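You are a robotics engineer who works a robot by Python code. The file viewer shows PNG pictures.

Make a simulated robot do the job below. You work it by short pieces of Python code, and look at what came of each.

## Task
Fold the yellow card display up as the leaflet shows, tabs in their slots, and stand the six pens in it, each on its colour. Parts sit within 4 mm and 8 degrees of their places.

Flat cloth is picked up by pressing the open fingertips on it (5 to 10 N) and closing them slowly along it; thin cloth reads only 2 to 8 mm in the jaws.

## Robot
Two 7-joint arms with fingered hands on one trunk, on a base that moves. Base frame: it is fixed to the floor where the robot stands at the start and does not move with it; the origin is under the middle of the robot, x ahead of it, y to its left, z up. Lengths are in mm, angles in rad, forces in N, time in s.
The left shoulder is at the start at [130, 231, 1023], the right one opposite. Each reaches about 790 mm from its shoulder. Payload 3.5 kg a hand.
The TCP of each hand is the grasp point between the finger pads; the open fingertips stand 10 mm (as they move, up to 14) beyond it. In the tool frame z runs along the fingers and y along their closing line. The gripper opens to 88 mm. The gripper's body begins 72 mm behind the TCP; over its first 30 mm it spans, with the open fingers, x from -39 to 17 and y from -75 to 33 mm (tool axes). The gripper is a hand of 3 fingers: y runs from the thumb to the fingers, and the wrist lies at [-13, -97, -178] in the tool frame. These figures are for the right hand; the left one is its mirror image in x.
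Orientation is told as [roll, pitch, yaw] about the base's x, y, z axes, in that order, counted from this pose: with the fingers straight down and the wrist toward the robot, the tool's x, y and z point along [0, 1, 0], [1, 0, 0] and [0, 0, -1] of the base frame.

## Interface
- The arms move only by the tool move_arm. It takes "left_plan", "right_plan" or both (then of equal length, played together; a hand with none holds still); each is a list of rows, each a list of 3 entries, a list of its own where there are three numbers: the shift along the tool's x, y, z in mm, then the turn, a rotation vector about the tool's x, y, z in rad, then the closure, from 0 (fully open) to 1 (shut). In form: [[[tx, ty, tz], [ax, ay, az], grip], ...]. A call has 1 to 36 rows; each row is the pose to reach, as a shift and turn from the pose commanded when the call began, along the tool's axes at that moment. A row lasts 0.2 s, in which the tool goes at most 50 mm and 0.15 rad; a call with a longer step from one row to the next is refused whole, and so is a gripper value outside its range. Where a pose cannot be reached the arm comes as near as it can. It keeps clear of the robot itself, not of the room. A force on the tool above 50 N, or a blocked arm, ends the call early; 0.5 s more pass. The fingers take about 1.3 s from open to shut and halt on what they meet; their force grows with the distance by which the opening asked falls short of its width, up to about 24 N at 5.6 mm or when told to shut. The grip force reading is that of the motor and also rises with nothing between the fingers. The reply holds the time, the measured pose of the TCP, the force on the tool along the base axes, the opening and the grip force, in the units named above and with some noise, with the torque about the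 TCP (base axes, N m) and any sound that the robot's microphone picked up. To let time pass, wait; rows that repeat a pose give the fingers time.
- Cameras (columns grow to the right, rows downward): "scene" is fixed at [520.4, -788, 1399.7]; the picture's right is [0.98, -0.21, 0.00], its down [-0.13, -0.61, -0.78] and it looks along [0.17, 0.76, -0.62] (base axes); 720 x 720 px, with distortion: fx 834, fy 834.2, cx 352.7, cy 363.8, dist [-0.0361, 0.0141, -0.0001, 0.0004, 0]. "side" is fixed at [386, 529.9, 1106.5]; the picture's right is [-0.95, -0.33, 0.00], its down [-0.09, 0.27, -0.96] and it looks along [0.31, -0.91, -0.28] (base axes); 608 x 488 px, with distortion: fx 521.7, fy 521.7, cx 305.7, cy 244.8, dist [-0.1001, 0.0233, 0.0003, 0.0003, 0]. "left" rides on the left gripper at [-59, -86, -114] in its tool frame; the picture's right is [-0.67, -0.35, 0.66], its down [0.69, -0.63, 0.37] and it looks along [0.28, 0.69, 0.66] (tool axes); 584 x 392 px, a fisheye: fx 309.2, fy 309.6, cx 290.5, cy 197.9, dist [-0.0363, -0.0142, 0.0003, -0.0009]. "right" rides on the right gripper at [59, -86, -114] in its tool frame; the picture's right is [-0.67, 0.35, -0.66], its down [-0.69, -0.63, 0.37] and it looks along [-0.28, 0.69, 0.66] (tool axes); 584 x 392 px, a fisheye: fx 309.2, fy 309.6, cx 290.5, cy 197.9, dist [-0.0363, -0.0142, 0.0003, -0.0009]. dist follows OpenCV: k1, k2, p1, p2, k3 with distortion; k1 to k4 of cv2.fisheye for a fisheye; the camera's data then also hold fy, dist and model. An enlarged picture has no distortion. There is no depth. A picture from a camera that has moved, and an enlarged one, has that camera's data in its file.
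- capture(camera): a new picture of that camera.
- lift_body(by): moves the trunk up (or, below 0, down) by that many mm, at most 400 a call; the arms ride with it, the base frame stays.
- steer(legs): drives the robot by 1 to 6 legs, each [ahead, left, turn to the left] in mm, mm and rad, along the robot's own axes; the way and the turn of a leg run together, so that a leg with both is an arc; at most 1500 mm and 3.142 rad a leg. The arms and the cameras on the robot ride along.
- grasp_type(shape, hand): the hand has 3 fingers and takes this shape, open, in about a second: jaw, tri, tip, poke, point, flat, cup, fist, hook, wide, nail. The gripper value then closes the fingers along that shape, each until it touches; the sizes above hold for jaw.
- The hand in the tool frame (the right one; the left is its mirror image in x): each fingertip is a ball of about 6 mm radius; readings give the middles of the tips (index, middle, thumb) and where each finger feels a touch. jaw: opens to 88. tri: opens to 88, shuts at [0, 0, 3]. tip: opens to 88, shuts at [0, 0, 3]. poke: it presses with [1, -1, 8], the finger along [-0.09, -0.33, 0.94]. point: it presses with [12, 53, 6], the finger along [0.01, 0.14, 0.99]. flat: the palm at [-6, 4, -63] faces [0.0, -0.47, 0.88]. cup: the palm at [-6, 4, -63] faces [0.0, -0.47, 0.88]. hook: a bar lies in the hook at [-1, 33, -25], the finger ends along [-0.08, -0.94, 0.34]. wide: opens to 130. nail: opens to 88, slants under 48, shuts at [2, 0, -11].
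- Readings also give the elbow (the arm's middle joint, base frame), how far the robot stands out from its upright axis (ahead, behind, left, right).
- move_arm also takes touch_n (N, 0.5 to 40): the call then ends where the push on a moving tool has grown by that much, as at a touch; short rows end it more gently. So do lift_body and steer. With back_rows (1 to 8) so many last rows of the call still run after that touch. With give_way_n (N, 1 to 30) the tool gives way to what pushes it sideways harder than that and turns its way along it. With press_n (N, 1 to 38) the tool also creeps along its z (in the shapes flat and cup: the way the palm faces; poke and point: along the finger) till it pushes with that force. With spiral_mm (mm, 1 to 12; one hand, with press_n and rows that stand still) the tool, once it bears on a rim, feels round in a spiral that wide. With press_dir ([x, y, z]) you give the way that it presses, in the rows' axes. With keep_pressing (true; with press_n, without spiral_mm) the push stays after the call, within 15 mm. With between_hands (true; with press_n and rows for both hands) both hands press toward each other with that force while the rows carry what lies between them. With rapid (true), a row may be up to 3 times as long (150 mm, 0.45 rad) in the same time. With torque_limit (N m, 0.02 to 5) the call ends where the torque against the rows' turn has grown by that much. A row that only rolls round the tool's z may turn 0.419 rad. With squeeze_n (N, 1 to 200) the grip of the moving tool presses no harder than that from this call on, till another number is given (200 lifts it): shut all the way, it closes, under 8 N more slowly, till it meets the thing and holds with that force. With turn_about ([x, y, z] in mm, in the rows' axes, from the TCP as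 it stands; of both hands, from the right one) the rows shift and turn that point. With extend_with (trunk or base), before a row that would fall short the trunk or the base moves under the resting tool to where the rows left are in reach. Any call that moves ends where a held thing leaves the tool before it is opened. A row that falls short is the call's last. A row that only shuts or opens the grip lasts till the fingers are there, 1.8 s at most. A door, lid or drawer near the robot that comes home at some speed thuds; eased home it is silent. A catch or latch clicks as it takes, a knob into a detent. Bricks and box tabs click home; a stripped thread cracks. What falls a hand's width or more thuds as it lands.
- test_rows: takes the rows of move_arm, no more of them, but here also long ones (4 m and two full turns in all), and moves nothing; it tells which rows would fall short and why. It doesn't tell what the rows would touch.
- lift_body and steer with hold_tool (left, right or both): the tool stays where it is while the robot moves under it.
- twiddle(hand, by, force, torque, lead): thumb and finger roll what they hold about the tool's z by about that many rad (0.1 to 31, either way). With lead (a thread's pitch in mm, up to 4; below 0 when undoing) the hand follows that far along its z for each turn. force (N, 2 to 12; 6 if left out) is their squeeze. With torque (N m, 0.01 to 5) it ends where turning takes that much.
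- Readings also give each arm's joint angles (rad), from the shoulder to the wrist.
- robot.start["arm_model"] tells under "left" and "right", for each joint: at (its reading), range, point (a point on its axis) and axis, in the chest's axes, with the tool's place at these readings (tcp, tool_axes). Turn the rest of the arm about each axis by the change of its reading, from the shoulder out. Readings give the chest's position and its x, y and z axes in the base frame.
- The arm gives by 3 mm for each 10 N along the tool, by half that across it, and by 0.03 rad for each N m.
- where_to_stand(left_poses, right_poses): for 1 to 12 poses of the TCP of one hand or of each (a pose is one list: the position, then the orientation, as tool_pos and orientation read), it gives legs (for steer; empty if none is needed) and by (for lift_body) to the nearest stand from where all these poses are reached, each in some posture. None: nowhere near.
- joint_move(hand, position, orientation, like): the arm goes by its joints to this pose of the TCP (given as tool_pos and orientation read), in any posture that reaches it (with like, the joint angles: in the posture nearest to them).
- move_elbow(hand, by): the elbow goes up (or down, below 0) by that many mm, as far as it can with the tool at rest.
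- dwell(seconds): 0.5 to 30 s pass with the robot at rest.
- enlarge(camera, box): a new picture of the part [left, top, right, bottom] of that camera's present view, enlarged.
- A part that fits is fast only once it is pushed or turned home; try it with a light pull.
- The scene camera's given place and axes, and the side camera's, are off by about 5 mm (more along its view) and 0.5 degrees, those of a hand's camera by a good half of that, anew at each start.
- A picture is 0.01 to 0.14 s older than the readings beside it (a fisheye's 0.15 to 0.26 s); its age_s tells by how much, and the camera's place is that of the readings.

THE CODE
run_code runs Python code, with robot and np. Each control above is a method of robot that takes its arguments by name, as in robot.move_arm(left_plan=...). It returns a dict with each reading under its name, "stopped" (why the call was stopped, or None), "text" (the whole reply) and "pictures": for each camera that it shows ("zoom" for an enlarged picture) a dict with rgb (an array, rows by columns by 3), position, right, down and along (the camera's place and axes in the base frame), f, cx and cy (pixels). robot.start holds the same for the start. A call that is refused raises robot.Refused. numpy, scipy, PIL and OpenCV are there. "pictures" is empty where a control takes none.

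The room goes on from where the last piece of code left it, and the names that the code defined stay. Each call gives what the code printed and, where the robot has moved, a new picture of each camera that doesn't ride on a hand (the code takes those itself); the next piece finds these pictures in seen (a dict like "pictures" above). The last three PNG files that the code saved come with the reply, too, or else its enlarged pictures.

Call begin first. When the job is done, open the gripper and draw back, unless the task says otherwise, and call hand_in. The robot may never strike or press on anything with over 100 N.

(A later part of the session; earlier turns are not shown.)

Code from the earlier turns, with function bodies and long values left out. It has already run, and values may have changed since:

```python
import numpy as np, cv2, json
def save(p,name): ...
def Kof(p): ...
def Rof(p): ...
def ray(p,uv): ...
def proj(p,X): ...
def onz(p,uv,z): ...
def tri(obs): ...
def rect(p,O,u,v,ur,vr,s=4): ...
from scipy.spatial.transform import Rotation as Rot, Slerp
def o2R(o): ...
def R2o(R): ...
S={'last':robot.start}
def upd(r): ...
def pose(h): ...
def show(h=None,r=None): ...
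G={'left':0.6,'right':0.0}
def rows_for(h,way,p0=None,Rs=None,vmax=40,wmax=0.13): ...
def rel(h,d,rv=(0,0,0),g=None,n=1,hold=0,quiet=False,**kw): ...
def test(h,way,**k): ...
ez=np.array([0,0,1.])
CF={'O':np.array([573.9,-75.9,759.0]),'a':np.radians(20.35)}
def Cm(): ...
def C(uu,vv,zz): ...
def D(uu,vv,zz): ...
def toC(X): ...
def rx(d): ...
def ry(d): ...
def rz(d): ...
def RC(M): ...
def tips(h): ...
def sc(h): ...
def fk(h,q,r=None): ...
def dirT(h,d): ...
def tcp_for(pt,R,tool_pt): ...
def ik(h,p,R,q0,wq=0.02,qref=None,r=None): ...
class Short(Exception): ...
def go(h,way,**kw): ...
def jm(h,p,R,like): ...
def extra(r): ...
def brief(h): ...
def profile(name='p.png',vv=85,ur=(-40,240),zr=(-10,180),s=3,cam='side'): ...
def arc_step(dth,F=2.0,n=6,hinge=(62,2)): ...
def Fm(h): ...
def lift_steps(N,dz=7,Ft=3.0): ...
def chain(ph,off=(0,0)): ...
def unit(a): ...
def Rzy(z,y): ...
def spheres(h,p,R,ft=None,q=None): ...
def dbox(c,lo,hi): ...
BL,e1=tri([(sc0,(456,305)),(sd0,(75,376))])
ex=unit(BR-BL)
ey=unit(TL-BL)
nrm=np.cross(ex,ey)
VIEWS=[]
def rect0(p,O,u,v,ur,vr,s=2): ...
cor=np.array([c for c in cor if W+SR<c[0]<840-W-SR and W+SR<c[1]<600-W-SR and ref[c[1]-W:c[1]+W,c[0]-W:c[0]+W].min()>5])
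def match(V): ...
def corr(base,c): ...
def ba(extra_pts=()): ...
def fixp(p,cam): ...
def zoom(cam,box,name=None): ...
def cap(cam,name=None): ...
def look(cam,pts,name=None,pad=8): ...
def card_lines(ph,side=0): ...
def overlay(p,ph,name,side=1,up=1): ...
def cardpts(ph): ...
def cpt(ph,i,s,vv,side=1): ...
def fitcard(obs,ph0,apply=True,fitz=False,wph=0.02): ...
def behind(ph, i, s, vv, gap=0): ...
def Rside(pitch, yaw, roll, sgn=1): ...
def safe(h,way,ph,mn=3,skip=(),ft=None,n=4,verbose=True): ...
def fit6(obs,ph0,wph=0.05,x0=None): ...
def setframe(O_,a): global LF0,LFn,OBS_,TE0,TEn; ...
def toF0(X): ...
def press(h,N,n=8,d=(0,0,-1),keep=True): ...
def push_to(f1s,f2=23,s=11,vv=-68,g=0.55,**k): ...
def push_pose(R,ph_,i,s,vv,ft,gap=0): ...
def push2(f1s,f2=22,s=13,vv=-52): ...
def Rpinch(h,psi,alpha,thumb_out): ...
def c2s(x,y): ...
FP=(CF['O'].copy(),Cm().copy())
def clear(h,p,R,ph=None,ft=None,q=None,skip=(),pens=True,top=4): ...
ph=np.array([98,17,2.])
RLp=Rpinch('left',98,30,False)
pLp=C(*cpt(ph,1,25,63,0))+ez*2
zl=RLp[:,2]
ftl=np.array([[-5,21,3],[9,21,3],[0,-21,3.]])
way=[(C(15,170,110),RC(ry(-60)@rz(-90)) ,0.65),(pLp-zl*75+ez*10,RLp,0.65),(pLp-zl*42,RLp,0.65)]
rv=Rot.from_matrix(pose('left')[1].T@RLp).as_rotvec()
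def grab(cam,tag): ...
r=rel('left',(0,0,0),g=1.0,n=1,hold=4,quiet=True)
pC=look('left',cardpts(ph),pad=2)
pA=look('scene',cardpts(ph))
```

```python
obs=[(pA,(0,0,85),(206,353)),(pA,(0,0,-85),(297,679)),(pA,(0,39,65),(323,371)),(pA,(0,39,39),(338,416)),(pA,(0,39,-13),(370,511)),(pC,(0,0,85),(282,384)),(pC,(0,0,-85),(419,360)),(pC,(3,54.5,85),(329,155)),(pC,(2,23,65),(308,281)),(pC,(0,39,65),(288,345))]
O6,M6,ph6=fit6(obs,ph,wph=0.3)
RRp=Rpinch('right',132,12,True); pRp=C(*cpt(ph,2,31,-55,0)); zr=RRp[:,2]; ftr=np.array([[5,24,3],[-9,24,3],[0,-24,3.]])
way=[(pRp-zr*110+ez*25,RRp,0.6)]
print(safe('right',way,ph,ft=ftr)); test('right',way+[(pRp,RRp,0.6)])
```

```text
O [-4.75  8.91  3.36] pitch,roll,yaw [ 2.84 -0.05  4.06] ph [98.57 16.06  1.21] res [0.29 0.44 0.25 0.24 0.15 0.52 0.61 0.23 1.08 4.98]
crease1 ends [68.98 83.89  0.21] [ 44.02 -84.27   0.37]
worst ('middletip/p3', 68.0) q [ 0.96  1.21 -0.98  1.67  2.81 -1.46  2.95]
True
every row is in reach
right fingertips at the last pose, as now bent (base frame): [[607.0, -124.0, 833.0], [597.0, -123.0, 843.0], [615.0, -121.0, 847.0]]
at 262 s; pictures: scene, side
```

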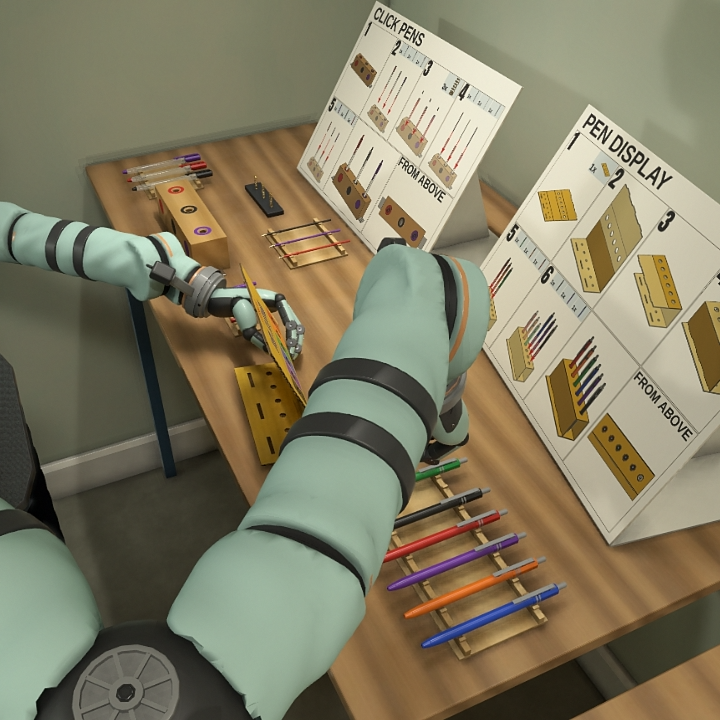

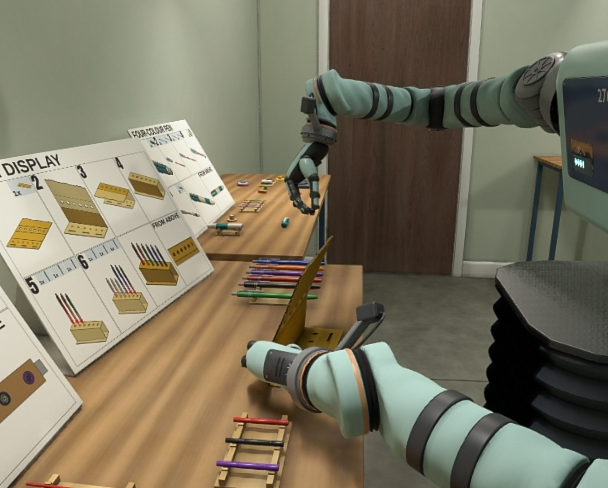

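```python
rel('left',D(-2,0,0),rv=(0,0,np.radians(8.5)),n=8,hold=1,quiet=True); brief('left')
RRp=Rpinch('right',136,14,True); pRp=C(*cpt(ph,2,31,-55,0)); zr=RRp[:,2]
way=[(pRp-zr*95+ez*15,RRp,0.6),(pRp-zr*55,RRp,0.6)]
if safe('right',way,ph,ft=ftr):
    go('right',way,vmax=15,wmax=0.1,hold=2,quiet=True); sc('right')
pB=look('right',cardpts(ph),pad=2); overlay(pB,ph,'b.png',side=-1); pC=look('left',cardpts(ph),pad=2); overlay(pC,ph,'c.png'); pA=look('scene',cardpts(ph)); overlay(pA,ph,'a.png')
```

```text
l tcp [57.51 62.81 28.79] tip0 [63.6  59.42 32.58] F [-0.87 -0.22  1.3 ] w 3.8 touch [[-3.2, 2.6, 2.0], [10.5, 4.2, 1.8], [-0.8, 1.8, 1.1]] press None
worst ('thumbtip/p3', 20.0) q [ 1.    1.08 -1.06  1.67  2.63 -1.28  2.95]
right tcp [  31.68 -106.31   94.99] tips [[19.6, -104.3, 75.5], [8.8, -101.2, 83.8], [49.3, -104.6, 112.1]] F [ 0.19  0.11 -0.46] q [0.97, 1.072, -1.005, 1.689, 2.602, -1.307, 2.997] elb [-157.44 -456.46  266.69]
at 269 s; pictures: scene, side, b.png, c.png, a.png
```

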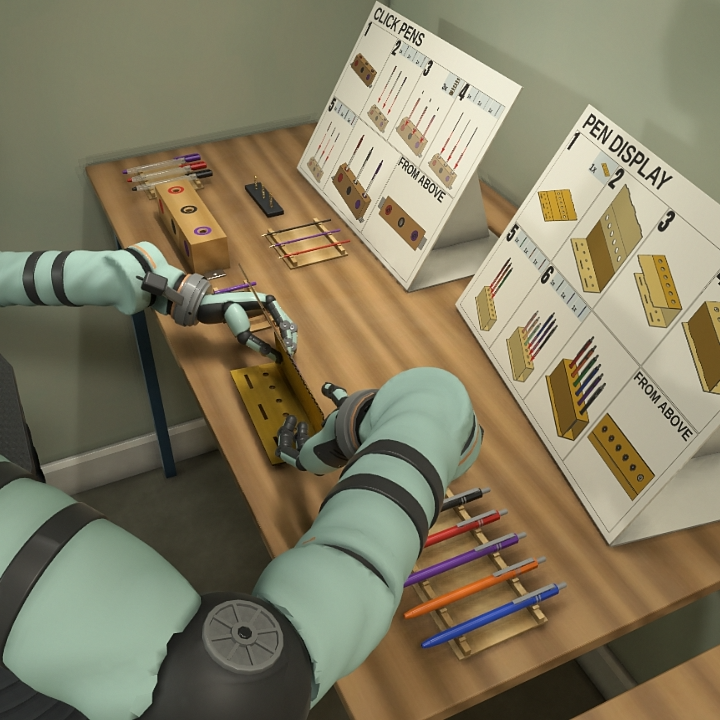

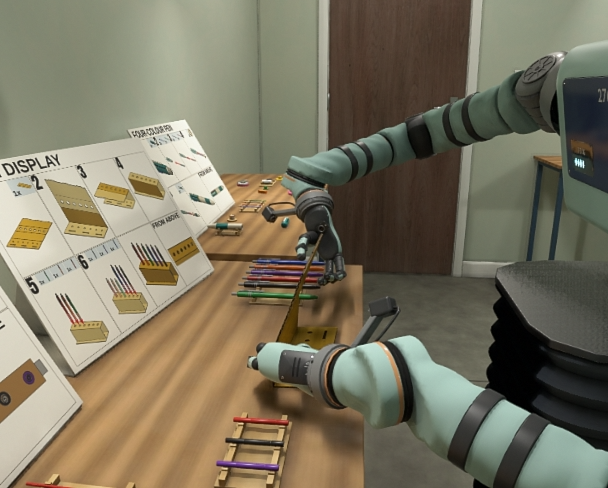

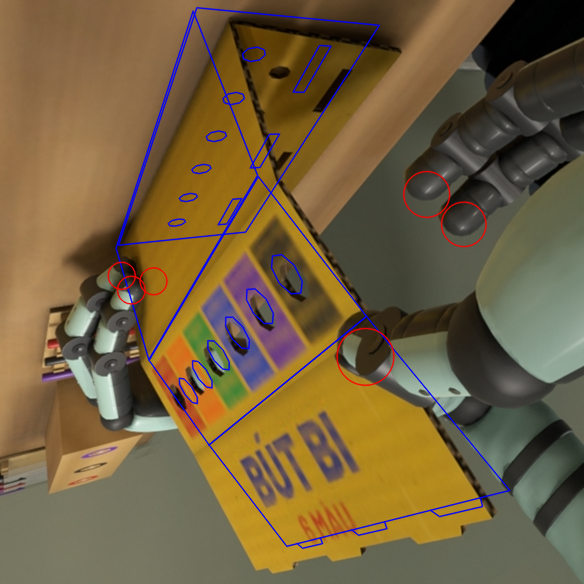

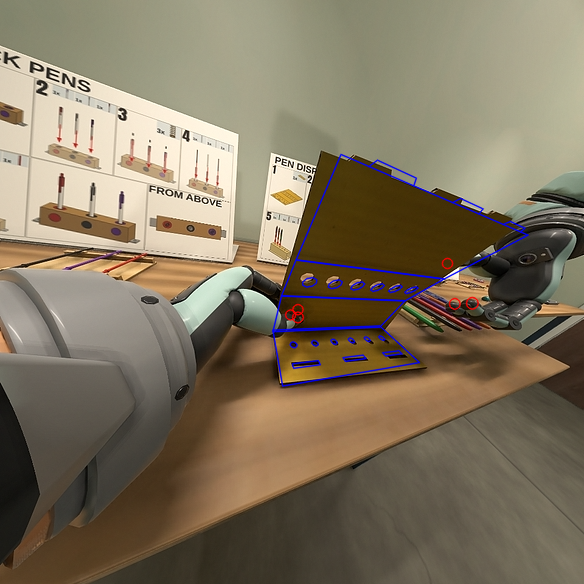

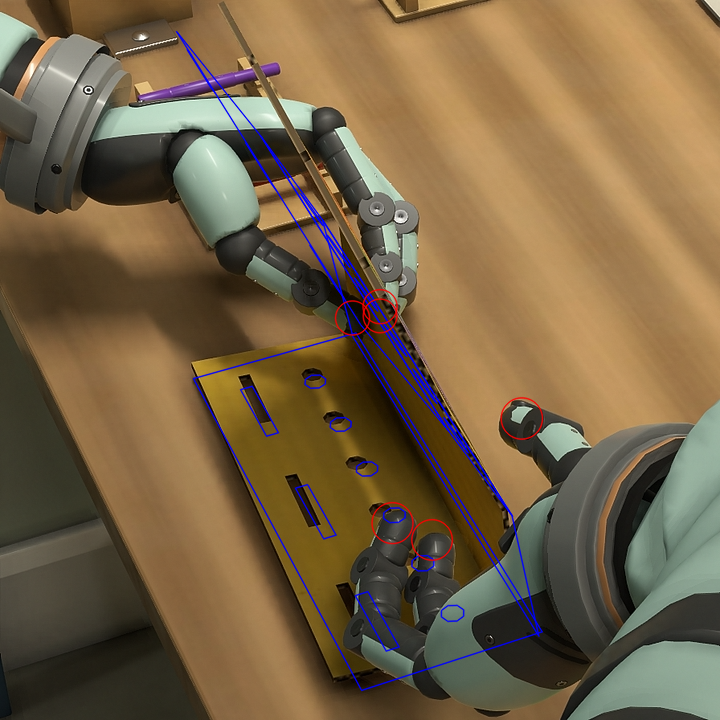

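```python
pRp=C(*cpt(ph,2,32,-55,0))+D(1.5,0,1)
go('right',[(pRp,RRp,0.6)],vmax=8,hold=2,quiet=True); sc('right')
for g in (0.72,0.82,0.92):
    rel('right',(0,0,0),g=g,n=1,hold=2,quiet=True)
r=rel('right',(0,0,0),g=1.0,n=1,hold=4,quiet=True); sc('right'); show(); print(r['right_fingertips'],r.get('right_touch'))
pB=look('right',cardpts(ph),pad=2); overlay(pB,ph,'b.png',side=-1); pA=look('scene',cardpts(ph)); overlay(pA,ph,'a.png'); profile('p.png',ur=(-80,140),zr=(-10,170),s=4)
```

```text
right tcp [ 42.53 -56.47  86.19] tips [[30.5, -54.2, 66.7], [19.7, -51.1, 75.0], [60.2, -55.1, 103.4]] F [ 0.06  0.22 -0.24] q [1.059, 0.956, -1.1, 1.641, 2.543, -1.196, 3.009] elb [-131.94 -422.78  259.49]
right tcp [ 42.4  -56.14  86.49] tips [[42.7, -54.3, 78.7], [33.5, -52.4, 90.0], [46.5, -56.3, 87.5]] F [ 0.02 -0.27  0.12] q [1.061, 0.956, -1.101, 1.641, 2.545, -1.197, 3.011] elb [-131.47 -425.24  257.99]
left t 276.6 pos [599.8, -5.4, 786.6] ori [-1.043, -0.147, 0.37] F [0.2, 0.3, 3.6] T [-0.02, -0.03, -0.01] w 4.7 gf 24.0 stop None
right t 276.6 pos [611.4, -126.1, 844.1] ori [-1.334, 0.802, -2.933] F [-0.3, -0.2, 1.2] T [-0.03, 0.05, 0.02] w 3.7 gf 23.9 stop None
[[5.0, 5.4, 3.1], [-9.5, 3.7, 1.5], [2.2, -3.6, 0.4]] [[5.9, 3.2, 3.4], [-8.3, 0.3, 1.1], [0.6, -0.8, 0.6]]
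at 277 s; pictures: scene, side, b.png, a.png, p.png
```

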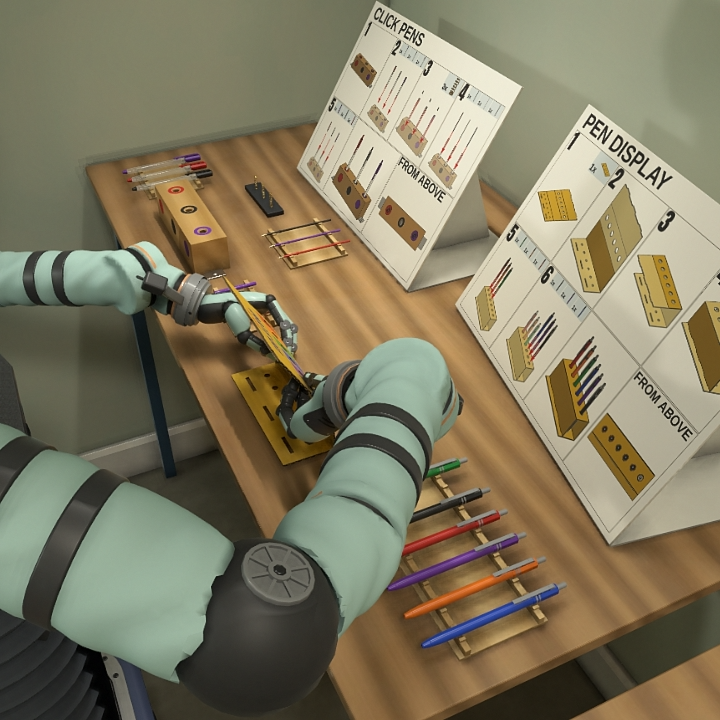

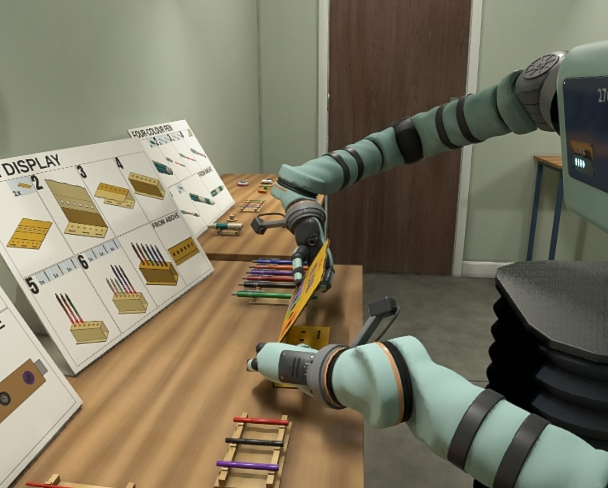

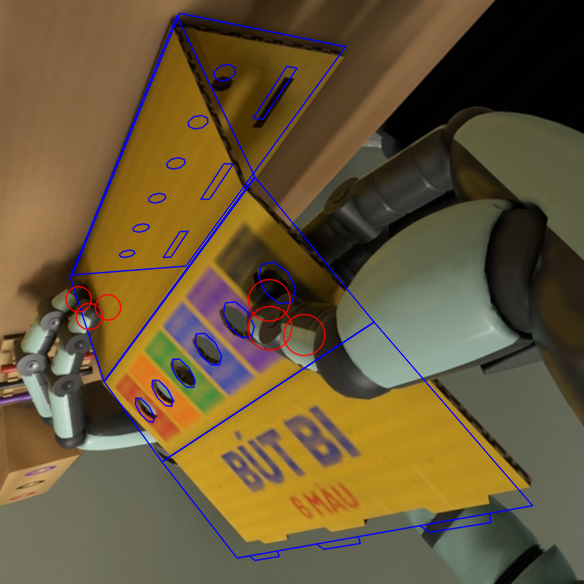

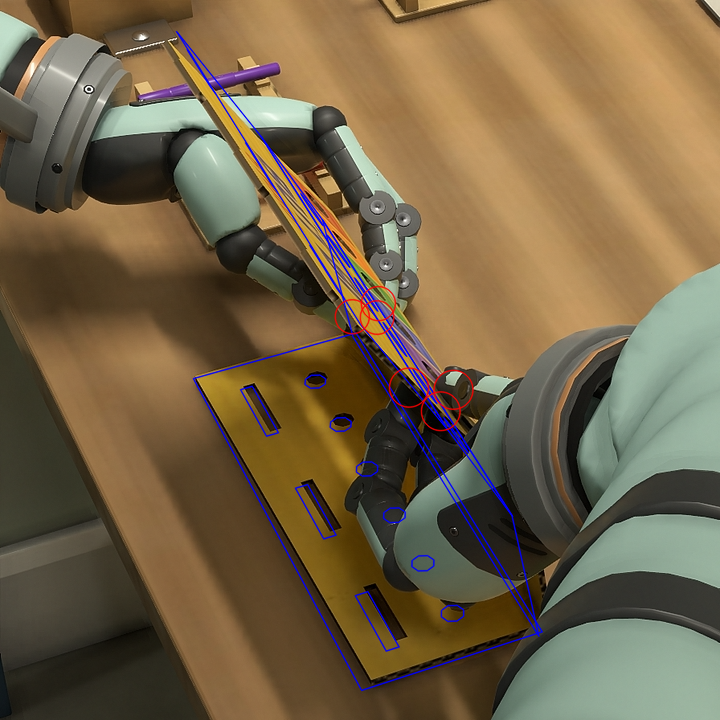

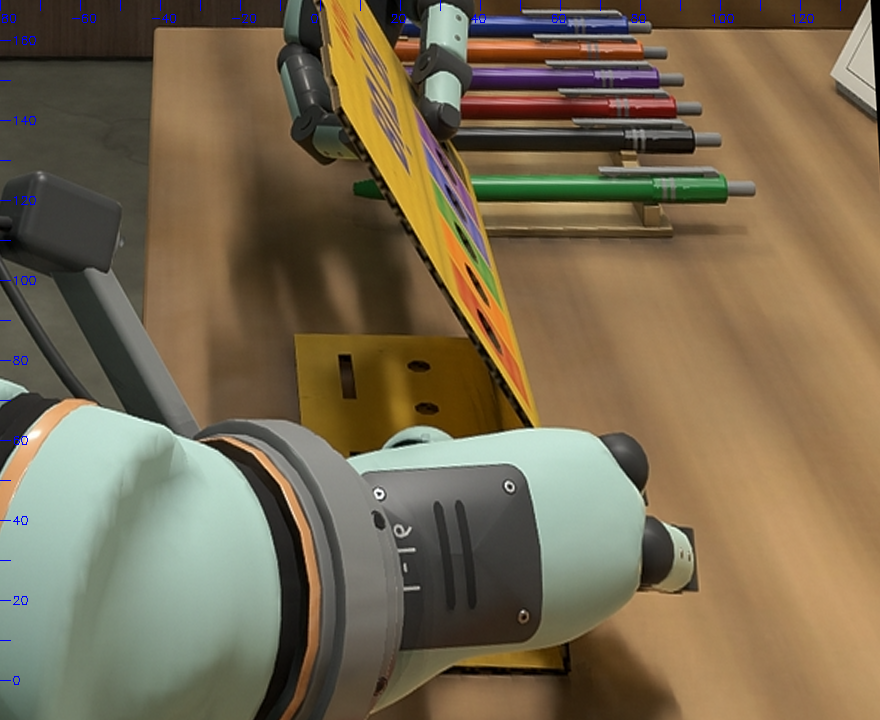

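```python
def swing(h,ctr,ang,extra_=0,n=8,shift=(0,0,0),hold=3,rows_only=False):
    """turn about the card's v axis through ctr (u,z) in the folding sense, with an extra roll about the TCP"""
    p0,Rs=pose(h); ax=D(0,-1,0); c=C(ctr[0],0,ctr[1]); rows=[]
    for i in range(1,n+1):
        M=Rot.from_rotvec(ax*np.radians(ang)*i/n).as_matrix(); M2=Rot.from_rotvec(ax*np.radians(ang+extra_)*i/n).as_matrix()
        p_=c+M@(p0-c)+np.array(shift)*i/n; rows.append([(Rs.T@(p_-p0)).tolist(),Rot.from_matrix(Rs.T@M2@Rs).as_rotvec().tolist(),G[h]])
    rows+=[rows[-1]]*hold
    if rows_only: return rows,p_,M2@Rs
    r=upd(robot.move_arm(**{h+'_plan':rows})); extra(r); return r
def both():
    r=S['last']
    for h in('left','right'):
        print(h[0],'tcp',toC(pose(h)[0]),'F',Fm(h),'T',np.array(r[h+'_wrist_torque'])@Cm(),'w',r[h+'_grip_width'],'tips',r[h+'_fingertips'],'touch',r.get(h+'_touch'))
swing('right',(54,57),25,12,n=8); both()
ph=np.array([100,45,2.])
pB=look('right',cardpts(ph),pad=2); overlay(pB,ph,'b.png',side=-1); pA=look('scene',cardpts(ph)); overlay(pA,ph,'a.png',side=-1); profile('p.png',ur=(-80,140),zr=(-10,170),s=4)
```

```text
l tcp [56.89 64.18 29.29] F [-1.04  0.01  3.88] T [0. 0. 0.] w 4.3 tips [[-4.7, 4.4, 2.1], [9.5, 6.9, 2.3], [1.0, -4.1, 1.5]] touch [[-4.0, 1.2, 2.1], [10.0, 4.4, 1.6], [-0.2, -1.4, 0.8]]
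r tcp [ 30.84 -56.03  77.69] F [ 0.19  0.52 -0.25] T [-0.05  0.09  0.01] w 3.2 tips [[5.0, 5.4, 3.1], [-9.1, 1.9, -0.2], [2.2, -4.5, 1.1]] touch [[6.6, 4.2, 3.3], [-6.5, -0.6, 2.0], [0.6, -0.8, 0.4]]
at 279 s; pictures: scene, side, b.png, a.png, p.png
```

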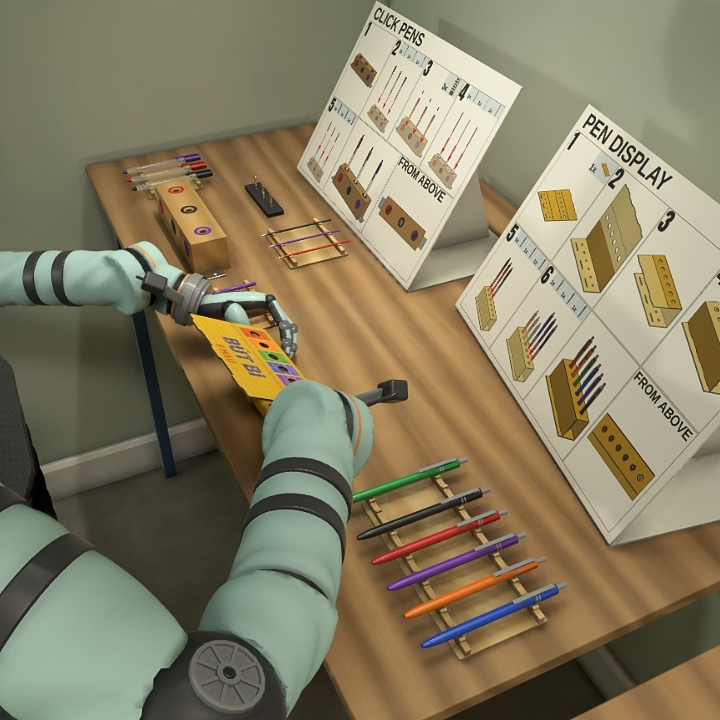

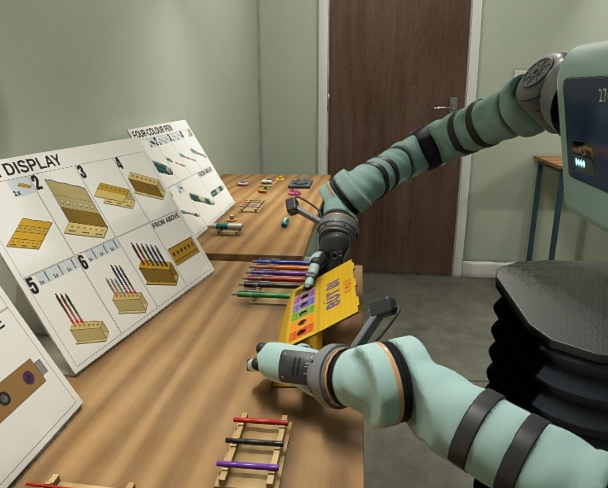

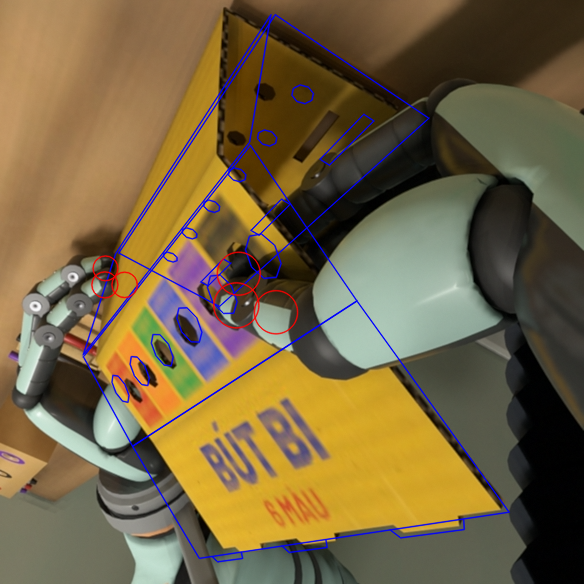

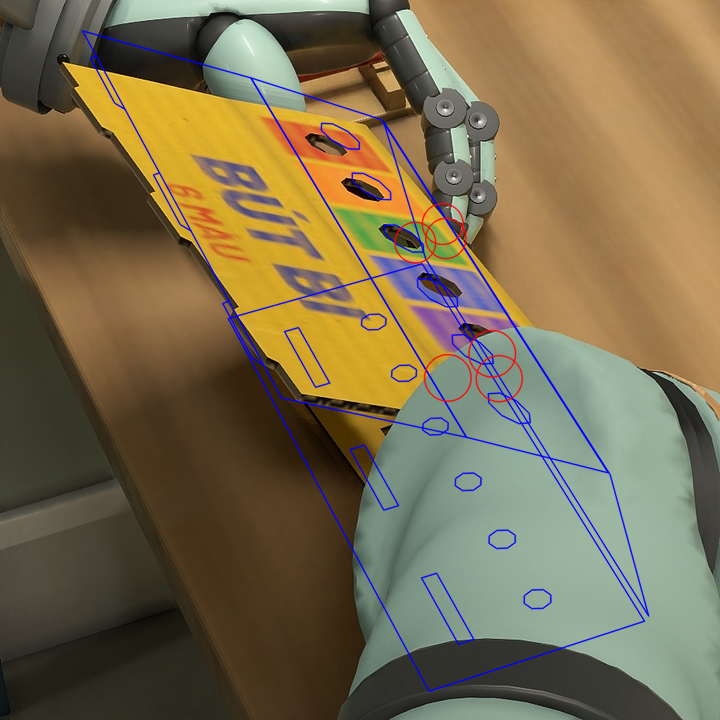

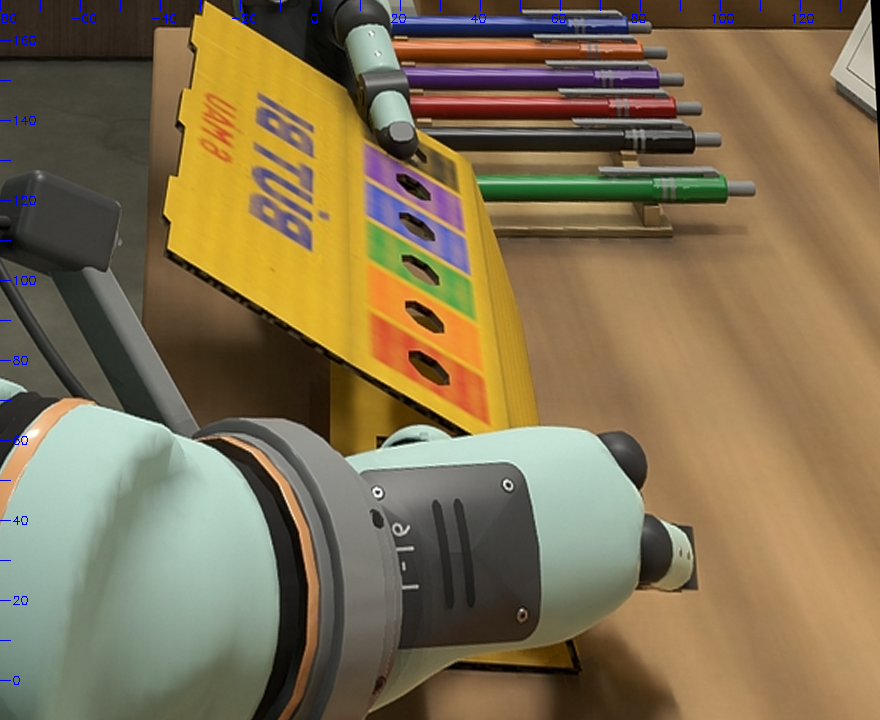

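```python
def bimove(dl,al,dr,ar,n=8,hold=3,check=True,mn=3):
    """shift (u,z) and roll (folding sense, degrees) of each hand"""
    rl,pl_,Rl=swing('left',(0,0),0,al,n=n,shift=D(dl[0],0,dl[1]),hold=hold,rows_only=True)
    rr,pr_,Rr=swing('right',(0,0),0,ar,n=n,shift=D(dr[0],0,dr[1]),hold=hold,rows_only=True)
    if check:
        ok=True
        for h,p_,R_ in(('left',pl_,Rl),('right',pr_,Rr)):
            q,e,ea,_=ik(h,p_,R_,np.array(S['last'][h+'_joint angles'])); c=clear(h,p_,R_,None,q=q,top=3); print(h,q,round(e,1),c); ok&=c[0][1]>=mn and e<5
        if not ok: print('NOT MOVED'); return
    r=upd(robot.move_arm(left_plan=rl,right_plan=rr)); extra(r); both(); return r
bimove((5,6),-20,(0,-6),18)
ph=np.array([95,72,2.])
pB=look('right',cardpts(ph),pad=2); overlay(pB,None,'b.png',side=-1); pC=look('left',cardpts(ph),pad=2); overlay(pC,None,'c.png'); profile('p.png',ur=(-80,140),zr=(-10,170),s=4)
```

```text
left [ 0.39  0.55 -0.48  1.92  0.91 -0.94  1.54] 0.0 [('middletip/table', 19.0), ('middle/table', 24.0), ('thumbtip/table', 28.0)]
right [ 0.72  1.01 -0.97  1.98  1.43 -0.54  2.7 ] 0.0 [('palm/pens', 21.0), ('index/pens', 26.0), ('middle/table', 30.0)]
l tcp [63.87 63.76 35.89] F [-0.21 -0.09  0.52] T [-0.05 -0.12 -0.08] w 3.7 tips [[-6.5, 3.3, 1.1], [10.1, 9.5, 2.6], [1.0, -4.1, 1.5]] touch [[-6.2, 0.0, 1.4], [12.1, 6.2, 5.1], [-0.5, -1.1, 0.4]]
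r tcp [ 30.59 -55.77  72.19] F [ 0.64  0.02 -0.05] T [ 0.    0.15 -0.04] w 2.5 tips [[3.8, 5.7, 3.4], [-8.2, 2.9, 1.1], [1.0, -4.9, 1.4]] touch [[5.0, 3.0, 3.4], [-7.0, -1.4, 2.4], [-0.4, -1.2, 1.1]]
at 282 s; pictures: scene, side, b.png, c.png, p.png
```

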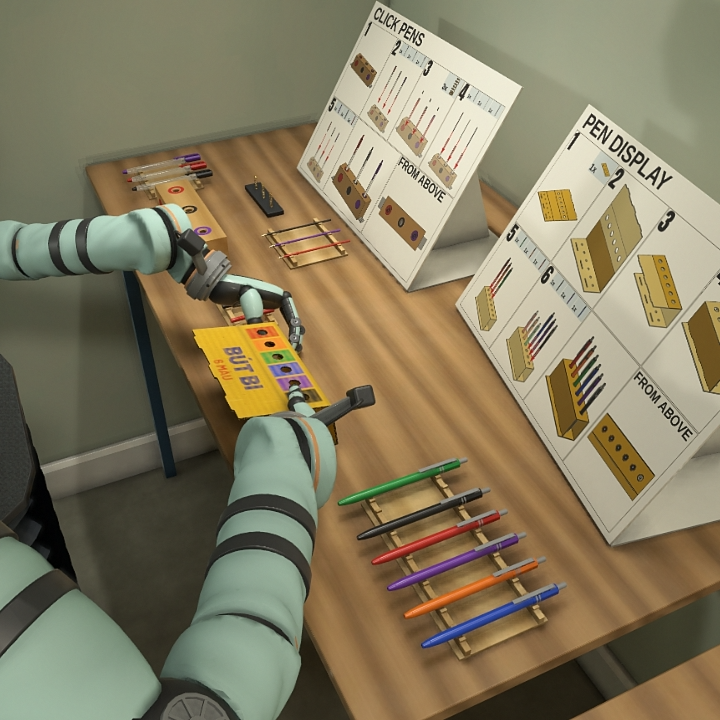

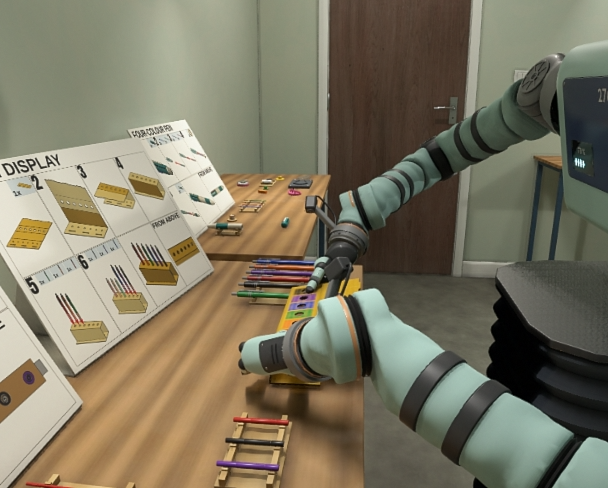

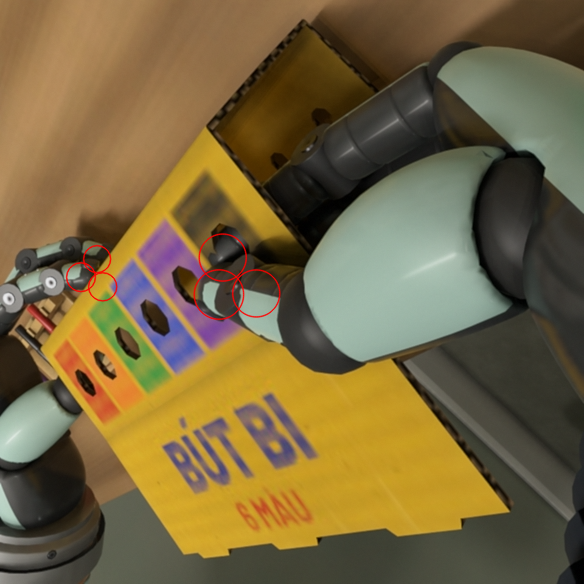

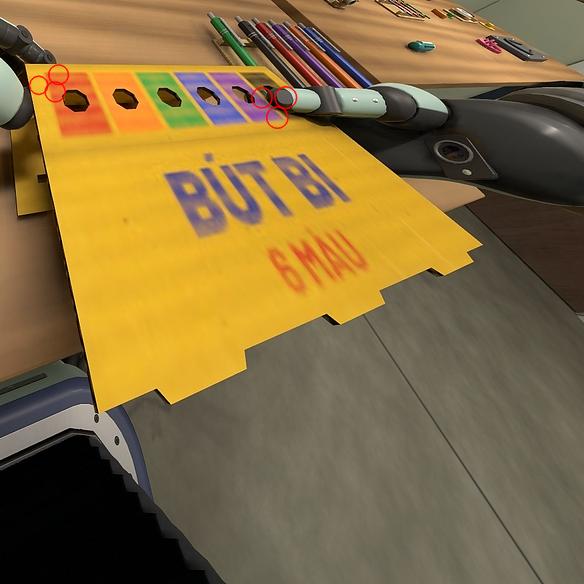

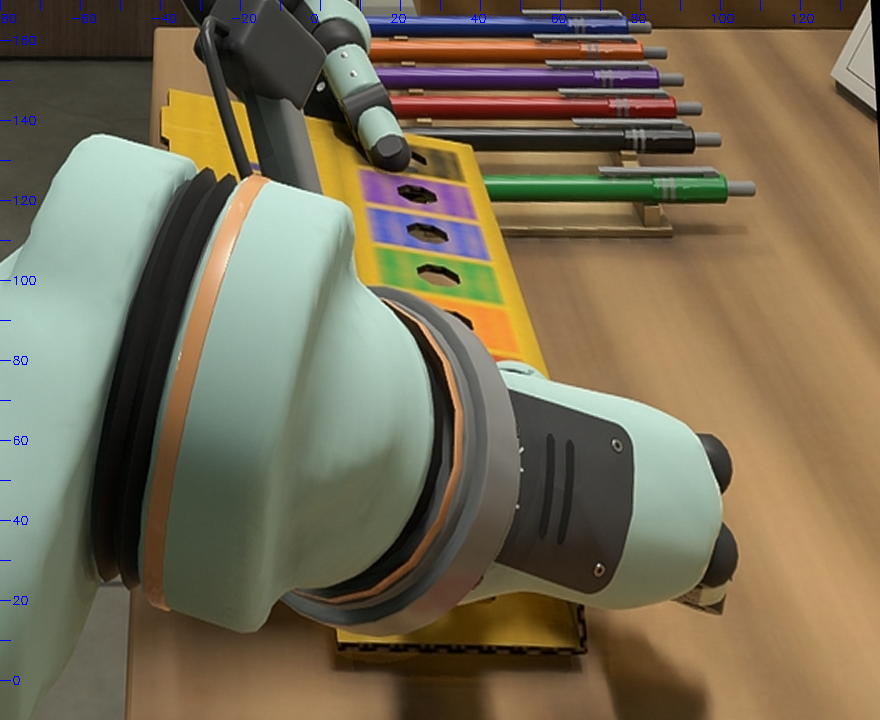

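```python
bimove((0,2),-6,(0,-7),14)
bimove((0,2),-5,(3,-6),13)
ph=np.array([90,105,2.])
pB=look('right',cardpts(ph),pad=2); overlay(pB,None,'b.png',side=-1); pC=look('left',cardpts(ph),pad=2); overlay(pC,None,'c.png'); pA=look('scene',cardpts(ph)); overlay(pA,None,'a.png')
```

```text
left [ 0.44  0.55 -0.47  1.9   1.03 -1.06  1.61] 0.0 [('middletip/table', 19.0), ('middle/table', 25.0), ('thumbtip/table', 31.0)]
right [ 0.6   0.95 -0.92  1.99  1.1  -0.4   2.64] 0.0 [('palm/pens', 14.0), ('middle/table', 19.0), ('index/pens', 24.0)]
l tcp [61.65 63.43 37.39] F [-0.48  1.8   0.29] T [-0.11 -0.17 -0.11] w 3.9 tips [[-6.5, 3.3, 1.1], [10.9, 8.7, 2.9], [0.1, -4.5, 1.0]] touch [[-6.6, -0.3, 1.3], [13.5, 6.1, 3.7], [-0.3, -0.9, 0.9]]
r tcp [ 29.43 -57.77  63.99] F [ 0.86 -1.61  0.17] T [-0.01  0.18 -0.01] w 2.6 tips [[3.8, 5.7, 3.4], [-8.8, 2.1, 1.6], [1.0, -4.9, 1.4]] touch [[5.3, 3.7, 2.8], [-6.5, -1.8, 0.8], [-0.8, -1.5, 0.9]]
left [ 0.47  0.57 -0.48  1.89  1.12 -1.13  1.67] 0.0 [('middletip/table', 20.0), ('middle/table', 25.0), ('middle/kit', 32.0)]
right [ 0.51  0.9  -0.89  1.93  0.89 -0.24  2.49] 0.0 [('palm/pens', 6.0), ('middle/table', 10.0), ('palm/table', 15.0)]
l tcp [63.15 63.3  40.49] F [-0.63  3.5   0.94] T [-0.24 -0.2  -0.16] w 3.8 tips [[-4.6, 2.1, 2.4], [10.9, 7.7, 1.9], [-1.1, -4.5, 0.5]] touch [[-3.0, 0.3, 1.1], [12.1, 4.3, 4.0], [-1.8, -1.9, 1.1]]
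r tcp [ 33.37 -56.18  57.59] F [ 0.88 -4.01 -0.2 ] T [ 0.02  0.25 -0.01] w 0.8 tips [[4.3, 7.1, 2.4], [-8.8, 2.1, 1.6], [1.0, -4.9, 1.4]] touch [[6.4, 4.9, 3.9], [-7.4, -3.5, 0.5], [-1.4, -2.0, 1.5]]
at 287 s; pictures: scene, side, b.png, c.png, a.png
```

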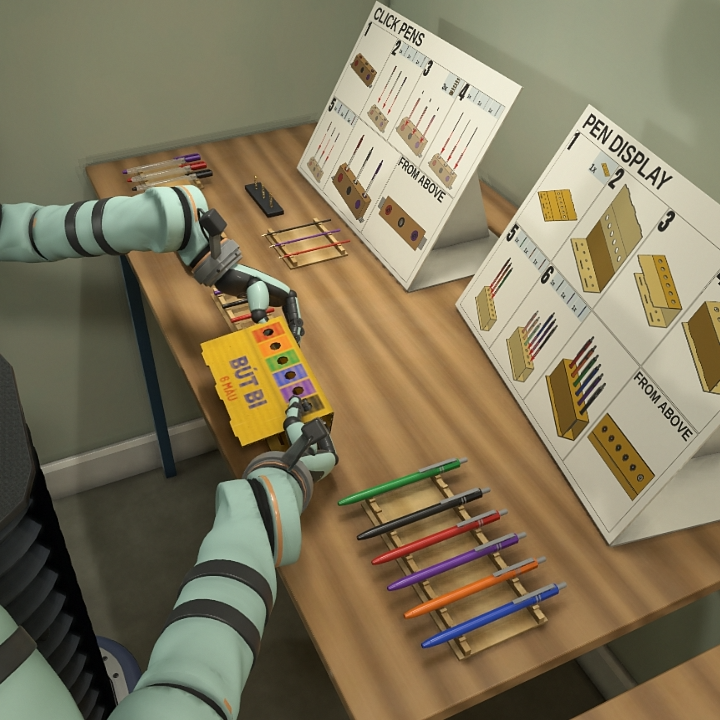

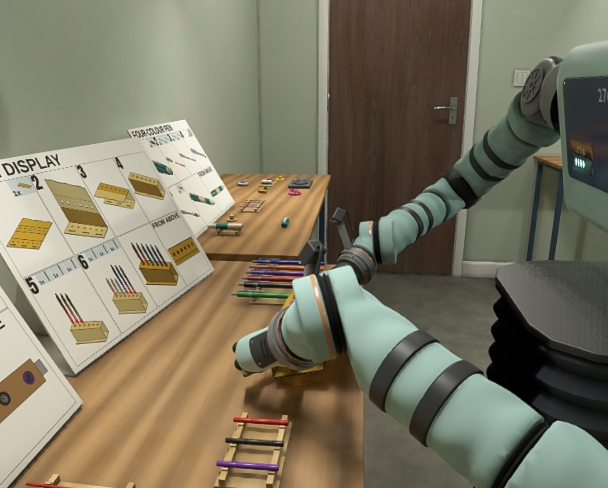

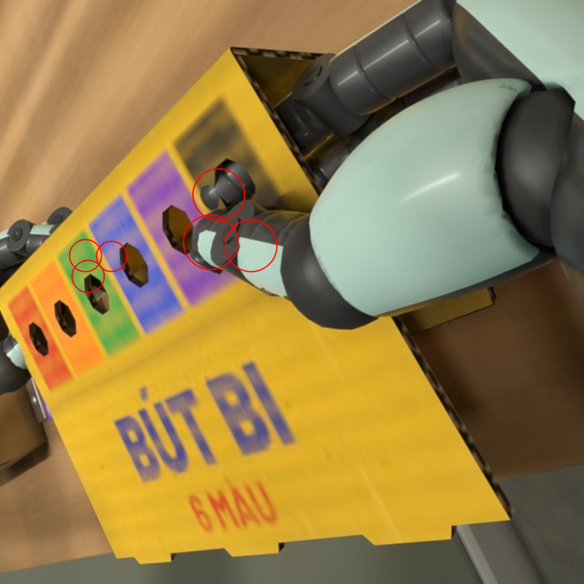

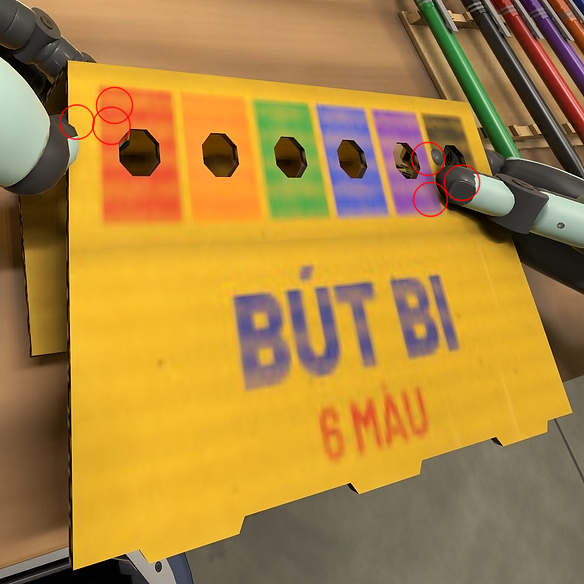

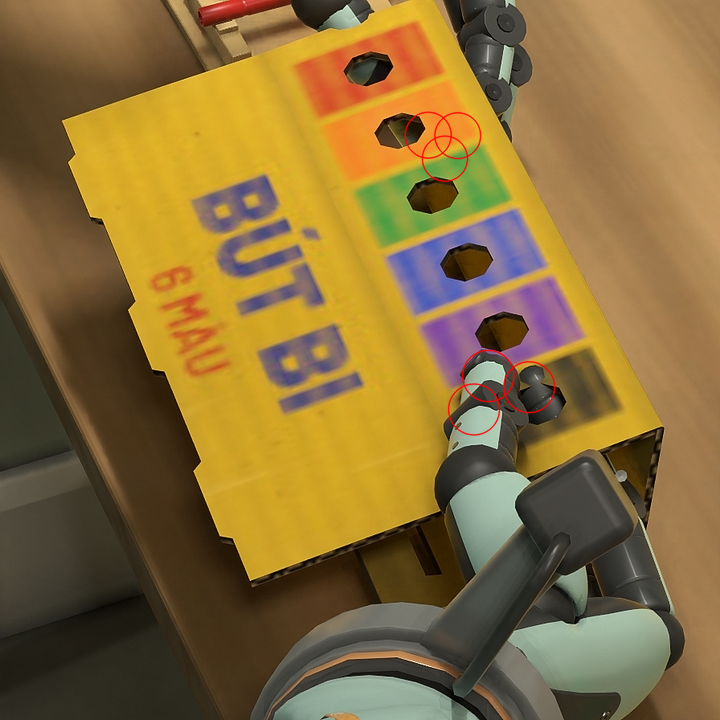

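```python
obs=[(pB,(2,0,-85,-1),(232,48)),(pB,(3,54.5,-85,-1),(510,520)),(pB,(3,54.5,85,-1),(116,558)),(pB,(2,23,65,-1),(38,339)),(pB,(0,0,-85,1),(494,300)),
(pC,(2,0,85,-1),(68,62)),(pC,(3,54.5,85,-1),(75,568)),(pC,(3,54.5,-85,-1),(572,412)),(pC,(2,23,65,-1),(140,152)),(pC,(2,23,-13,-1),(352,158)),(pC,(0,0,85,1),(32,355)),
(pA,(3,54.5,85,-1),(63,121)),(pA,(3,54.5,-85,-1),(251,580)),(pA,(2,0,-85,-1),(663,427)),(pA,(2,23,65,-1),(368,68)),(pA,(2,23,-13,-1),(467,261))]
O6,M6,ph6=fit6(obs,np.array([98,100,3.]),wph=np.array([0.5,0.01,0.05]))
```

```text
O [-2.87  4.16 22.83] pitch,roll,yaw [15.15  3.87 10.31] ph [ 96.55 104.56   2.67] res [0.71 0.3  0.3  0.73 0.5  0.7  0.54 0.71 0.64 0.67 0.3  1.62 1.19 0.87 0.82 0.74]
crease1 ends [60.22 87.7  12.39] [ 53.72 -81.79   0.91]
at 287 s; pictures: none, as the robot has not moved
```

```python
bimove((0,-3),11,(-4,9),-20)
bimove((-2,-4),10,(-3,2),-12)
bimove((-1,-3.5),8,(-1,-2),-9)
ph=np.array([98,70,2.])
pB=look('right',cardpts(ph),pad=2); overlay(pB,ph,'b.png',side=-1); pC=look('left',cardpts(ph),pad=2); overlay(pC,ph,'c.png',side=-1); pA=look('scene',cardpts(ph)); overlay(pA,ph,'a.png',side=-1)
```

```text
left [ 0.39  0.54 -0.46  1.91  0.93 -0.94  1.51] 0.0 [('middletip/table', 20.0), ('middle/table', 25.0), ('thumbtip/table', 33.0)]
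right [ 0.66  0.99 -0.96  1.99  1.25 -0.46  2.69] 0.0 [('palm/pens', 16.0), ('middle/table', 23.0), ('index/pens', 24.0)]
l tcp [62.23 64.22 36.69] F [-1.53  0.36  1.48] T [-0.09 -0.12 -0.11] w 3.8 tips [[-6.6, 4.6, 2.0], [7.1, 8.1, 3.2], [-2.5, -3.8, 0.5]] touch [[-5.6, 0.3, 2.0], [7.6, 4.5, 1.8], [-4.1, -0.4, 1.0]]
r tcp [ 30.11 -57.51  68.29] F [ 1.04 -0.3  -0.1 ] T [-0.01  0.13  0.  ] w 1.6 tips [[6.7, 4.9, 2.9], [-8.3, 3.6, 1.8], [-1.1, -4.4, 1.0]] touch [[5.7, 2.0, 2.5], [-8.6, 0.4, 1.6], [-2.5, -1.9, 0.9]]
left [ 0.31  0.52 -0.47  1.92  0.78 -0.74  1.36] 0.0 [('middletip/table', 19.0), ('middle/table', 24.0), ('thumbtip/table', 28.0)]
right [ 0.76  1.03 -1.01  1.99  1.51 -0.56  2.73] 0.0 [('palm/pens', 23.0), ('index/pens', 25.0), ('middle/table', 30.0)]
l tcp [59.86 62.29 32.69] F [-1.6  -2.95  2.05] T [-0.06 -0.05 -0.1 ] w 4.3 tips [[-1.6, 5.1, 2.6], [7.9, 6.9, 2.2], [-0.7, -3.9, 0.9]] touch [[-1.3, 1.5, 0.8], [8.1, 3.8, 1.7], [-1.6, 0.1, 0.6]]
r tcp [ 25.9  -56.16  67.99] F [1.99 3.21 0.22] T [-0.01  0.07 -0.01] w 2.9 tips [[5.4, 3.7, 2.6], [-9.4, 4.7, 2.5], [-1.1, -4.4, 1.0]] touch [[5.5, 2.2, 2.4], [-8.9, 1.0, 1.8], [-0.7, -0.8, 1.7]]
left [ 0.27  0.5  -0.48  1.9   0.66 -0.56  1.24] 0.0 [('middletip/table', 16.0), ('middle/table', 22.0), ('thumbtip/table', 23.0)]
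right [ 0.82  1.03 -1.04  1.95  1.72 -0.64  2.74] 0.0 [('palm/pens', 25.0), ('index/pens', 27.0), ('index/table', 30.0)]
l tcp [57.96 62.51 28.59] F [-0.53 -1.93  1.27] T [-0.03 -0.08 -0.06] w 3.9 tips [[-3.7, 6.1, 3.9], [6.7, 7.4, 1.6], [-2.0, -2.8, 0.3]] touch [[-4.2, 2.8, 1.3], [7.6, 4.0, 0.7], [-1.8, 1.2, 1.1]]
r tcp [ 25.38 -56.66  68.79] F [ 0.55  2.07 -0.07] T [-0.01  0.03 -0.01] w 2.9 tips [[3.4, 4.3, 2.0], [-8.7, 4.0, 1.4], [0.5, -5.0, 1.1]] touch [[3.3, 1.5, 2.5], [-7.6, 0.1, 0.7], [0.4, -2.1, 1.2]]
at 295 s; pictures: scene, side, b.png, c.png, a.png
```

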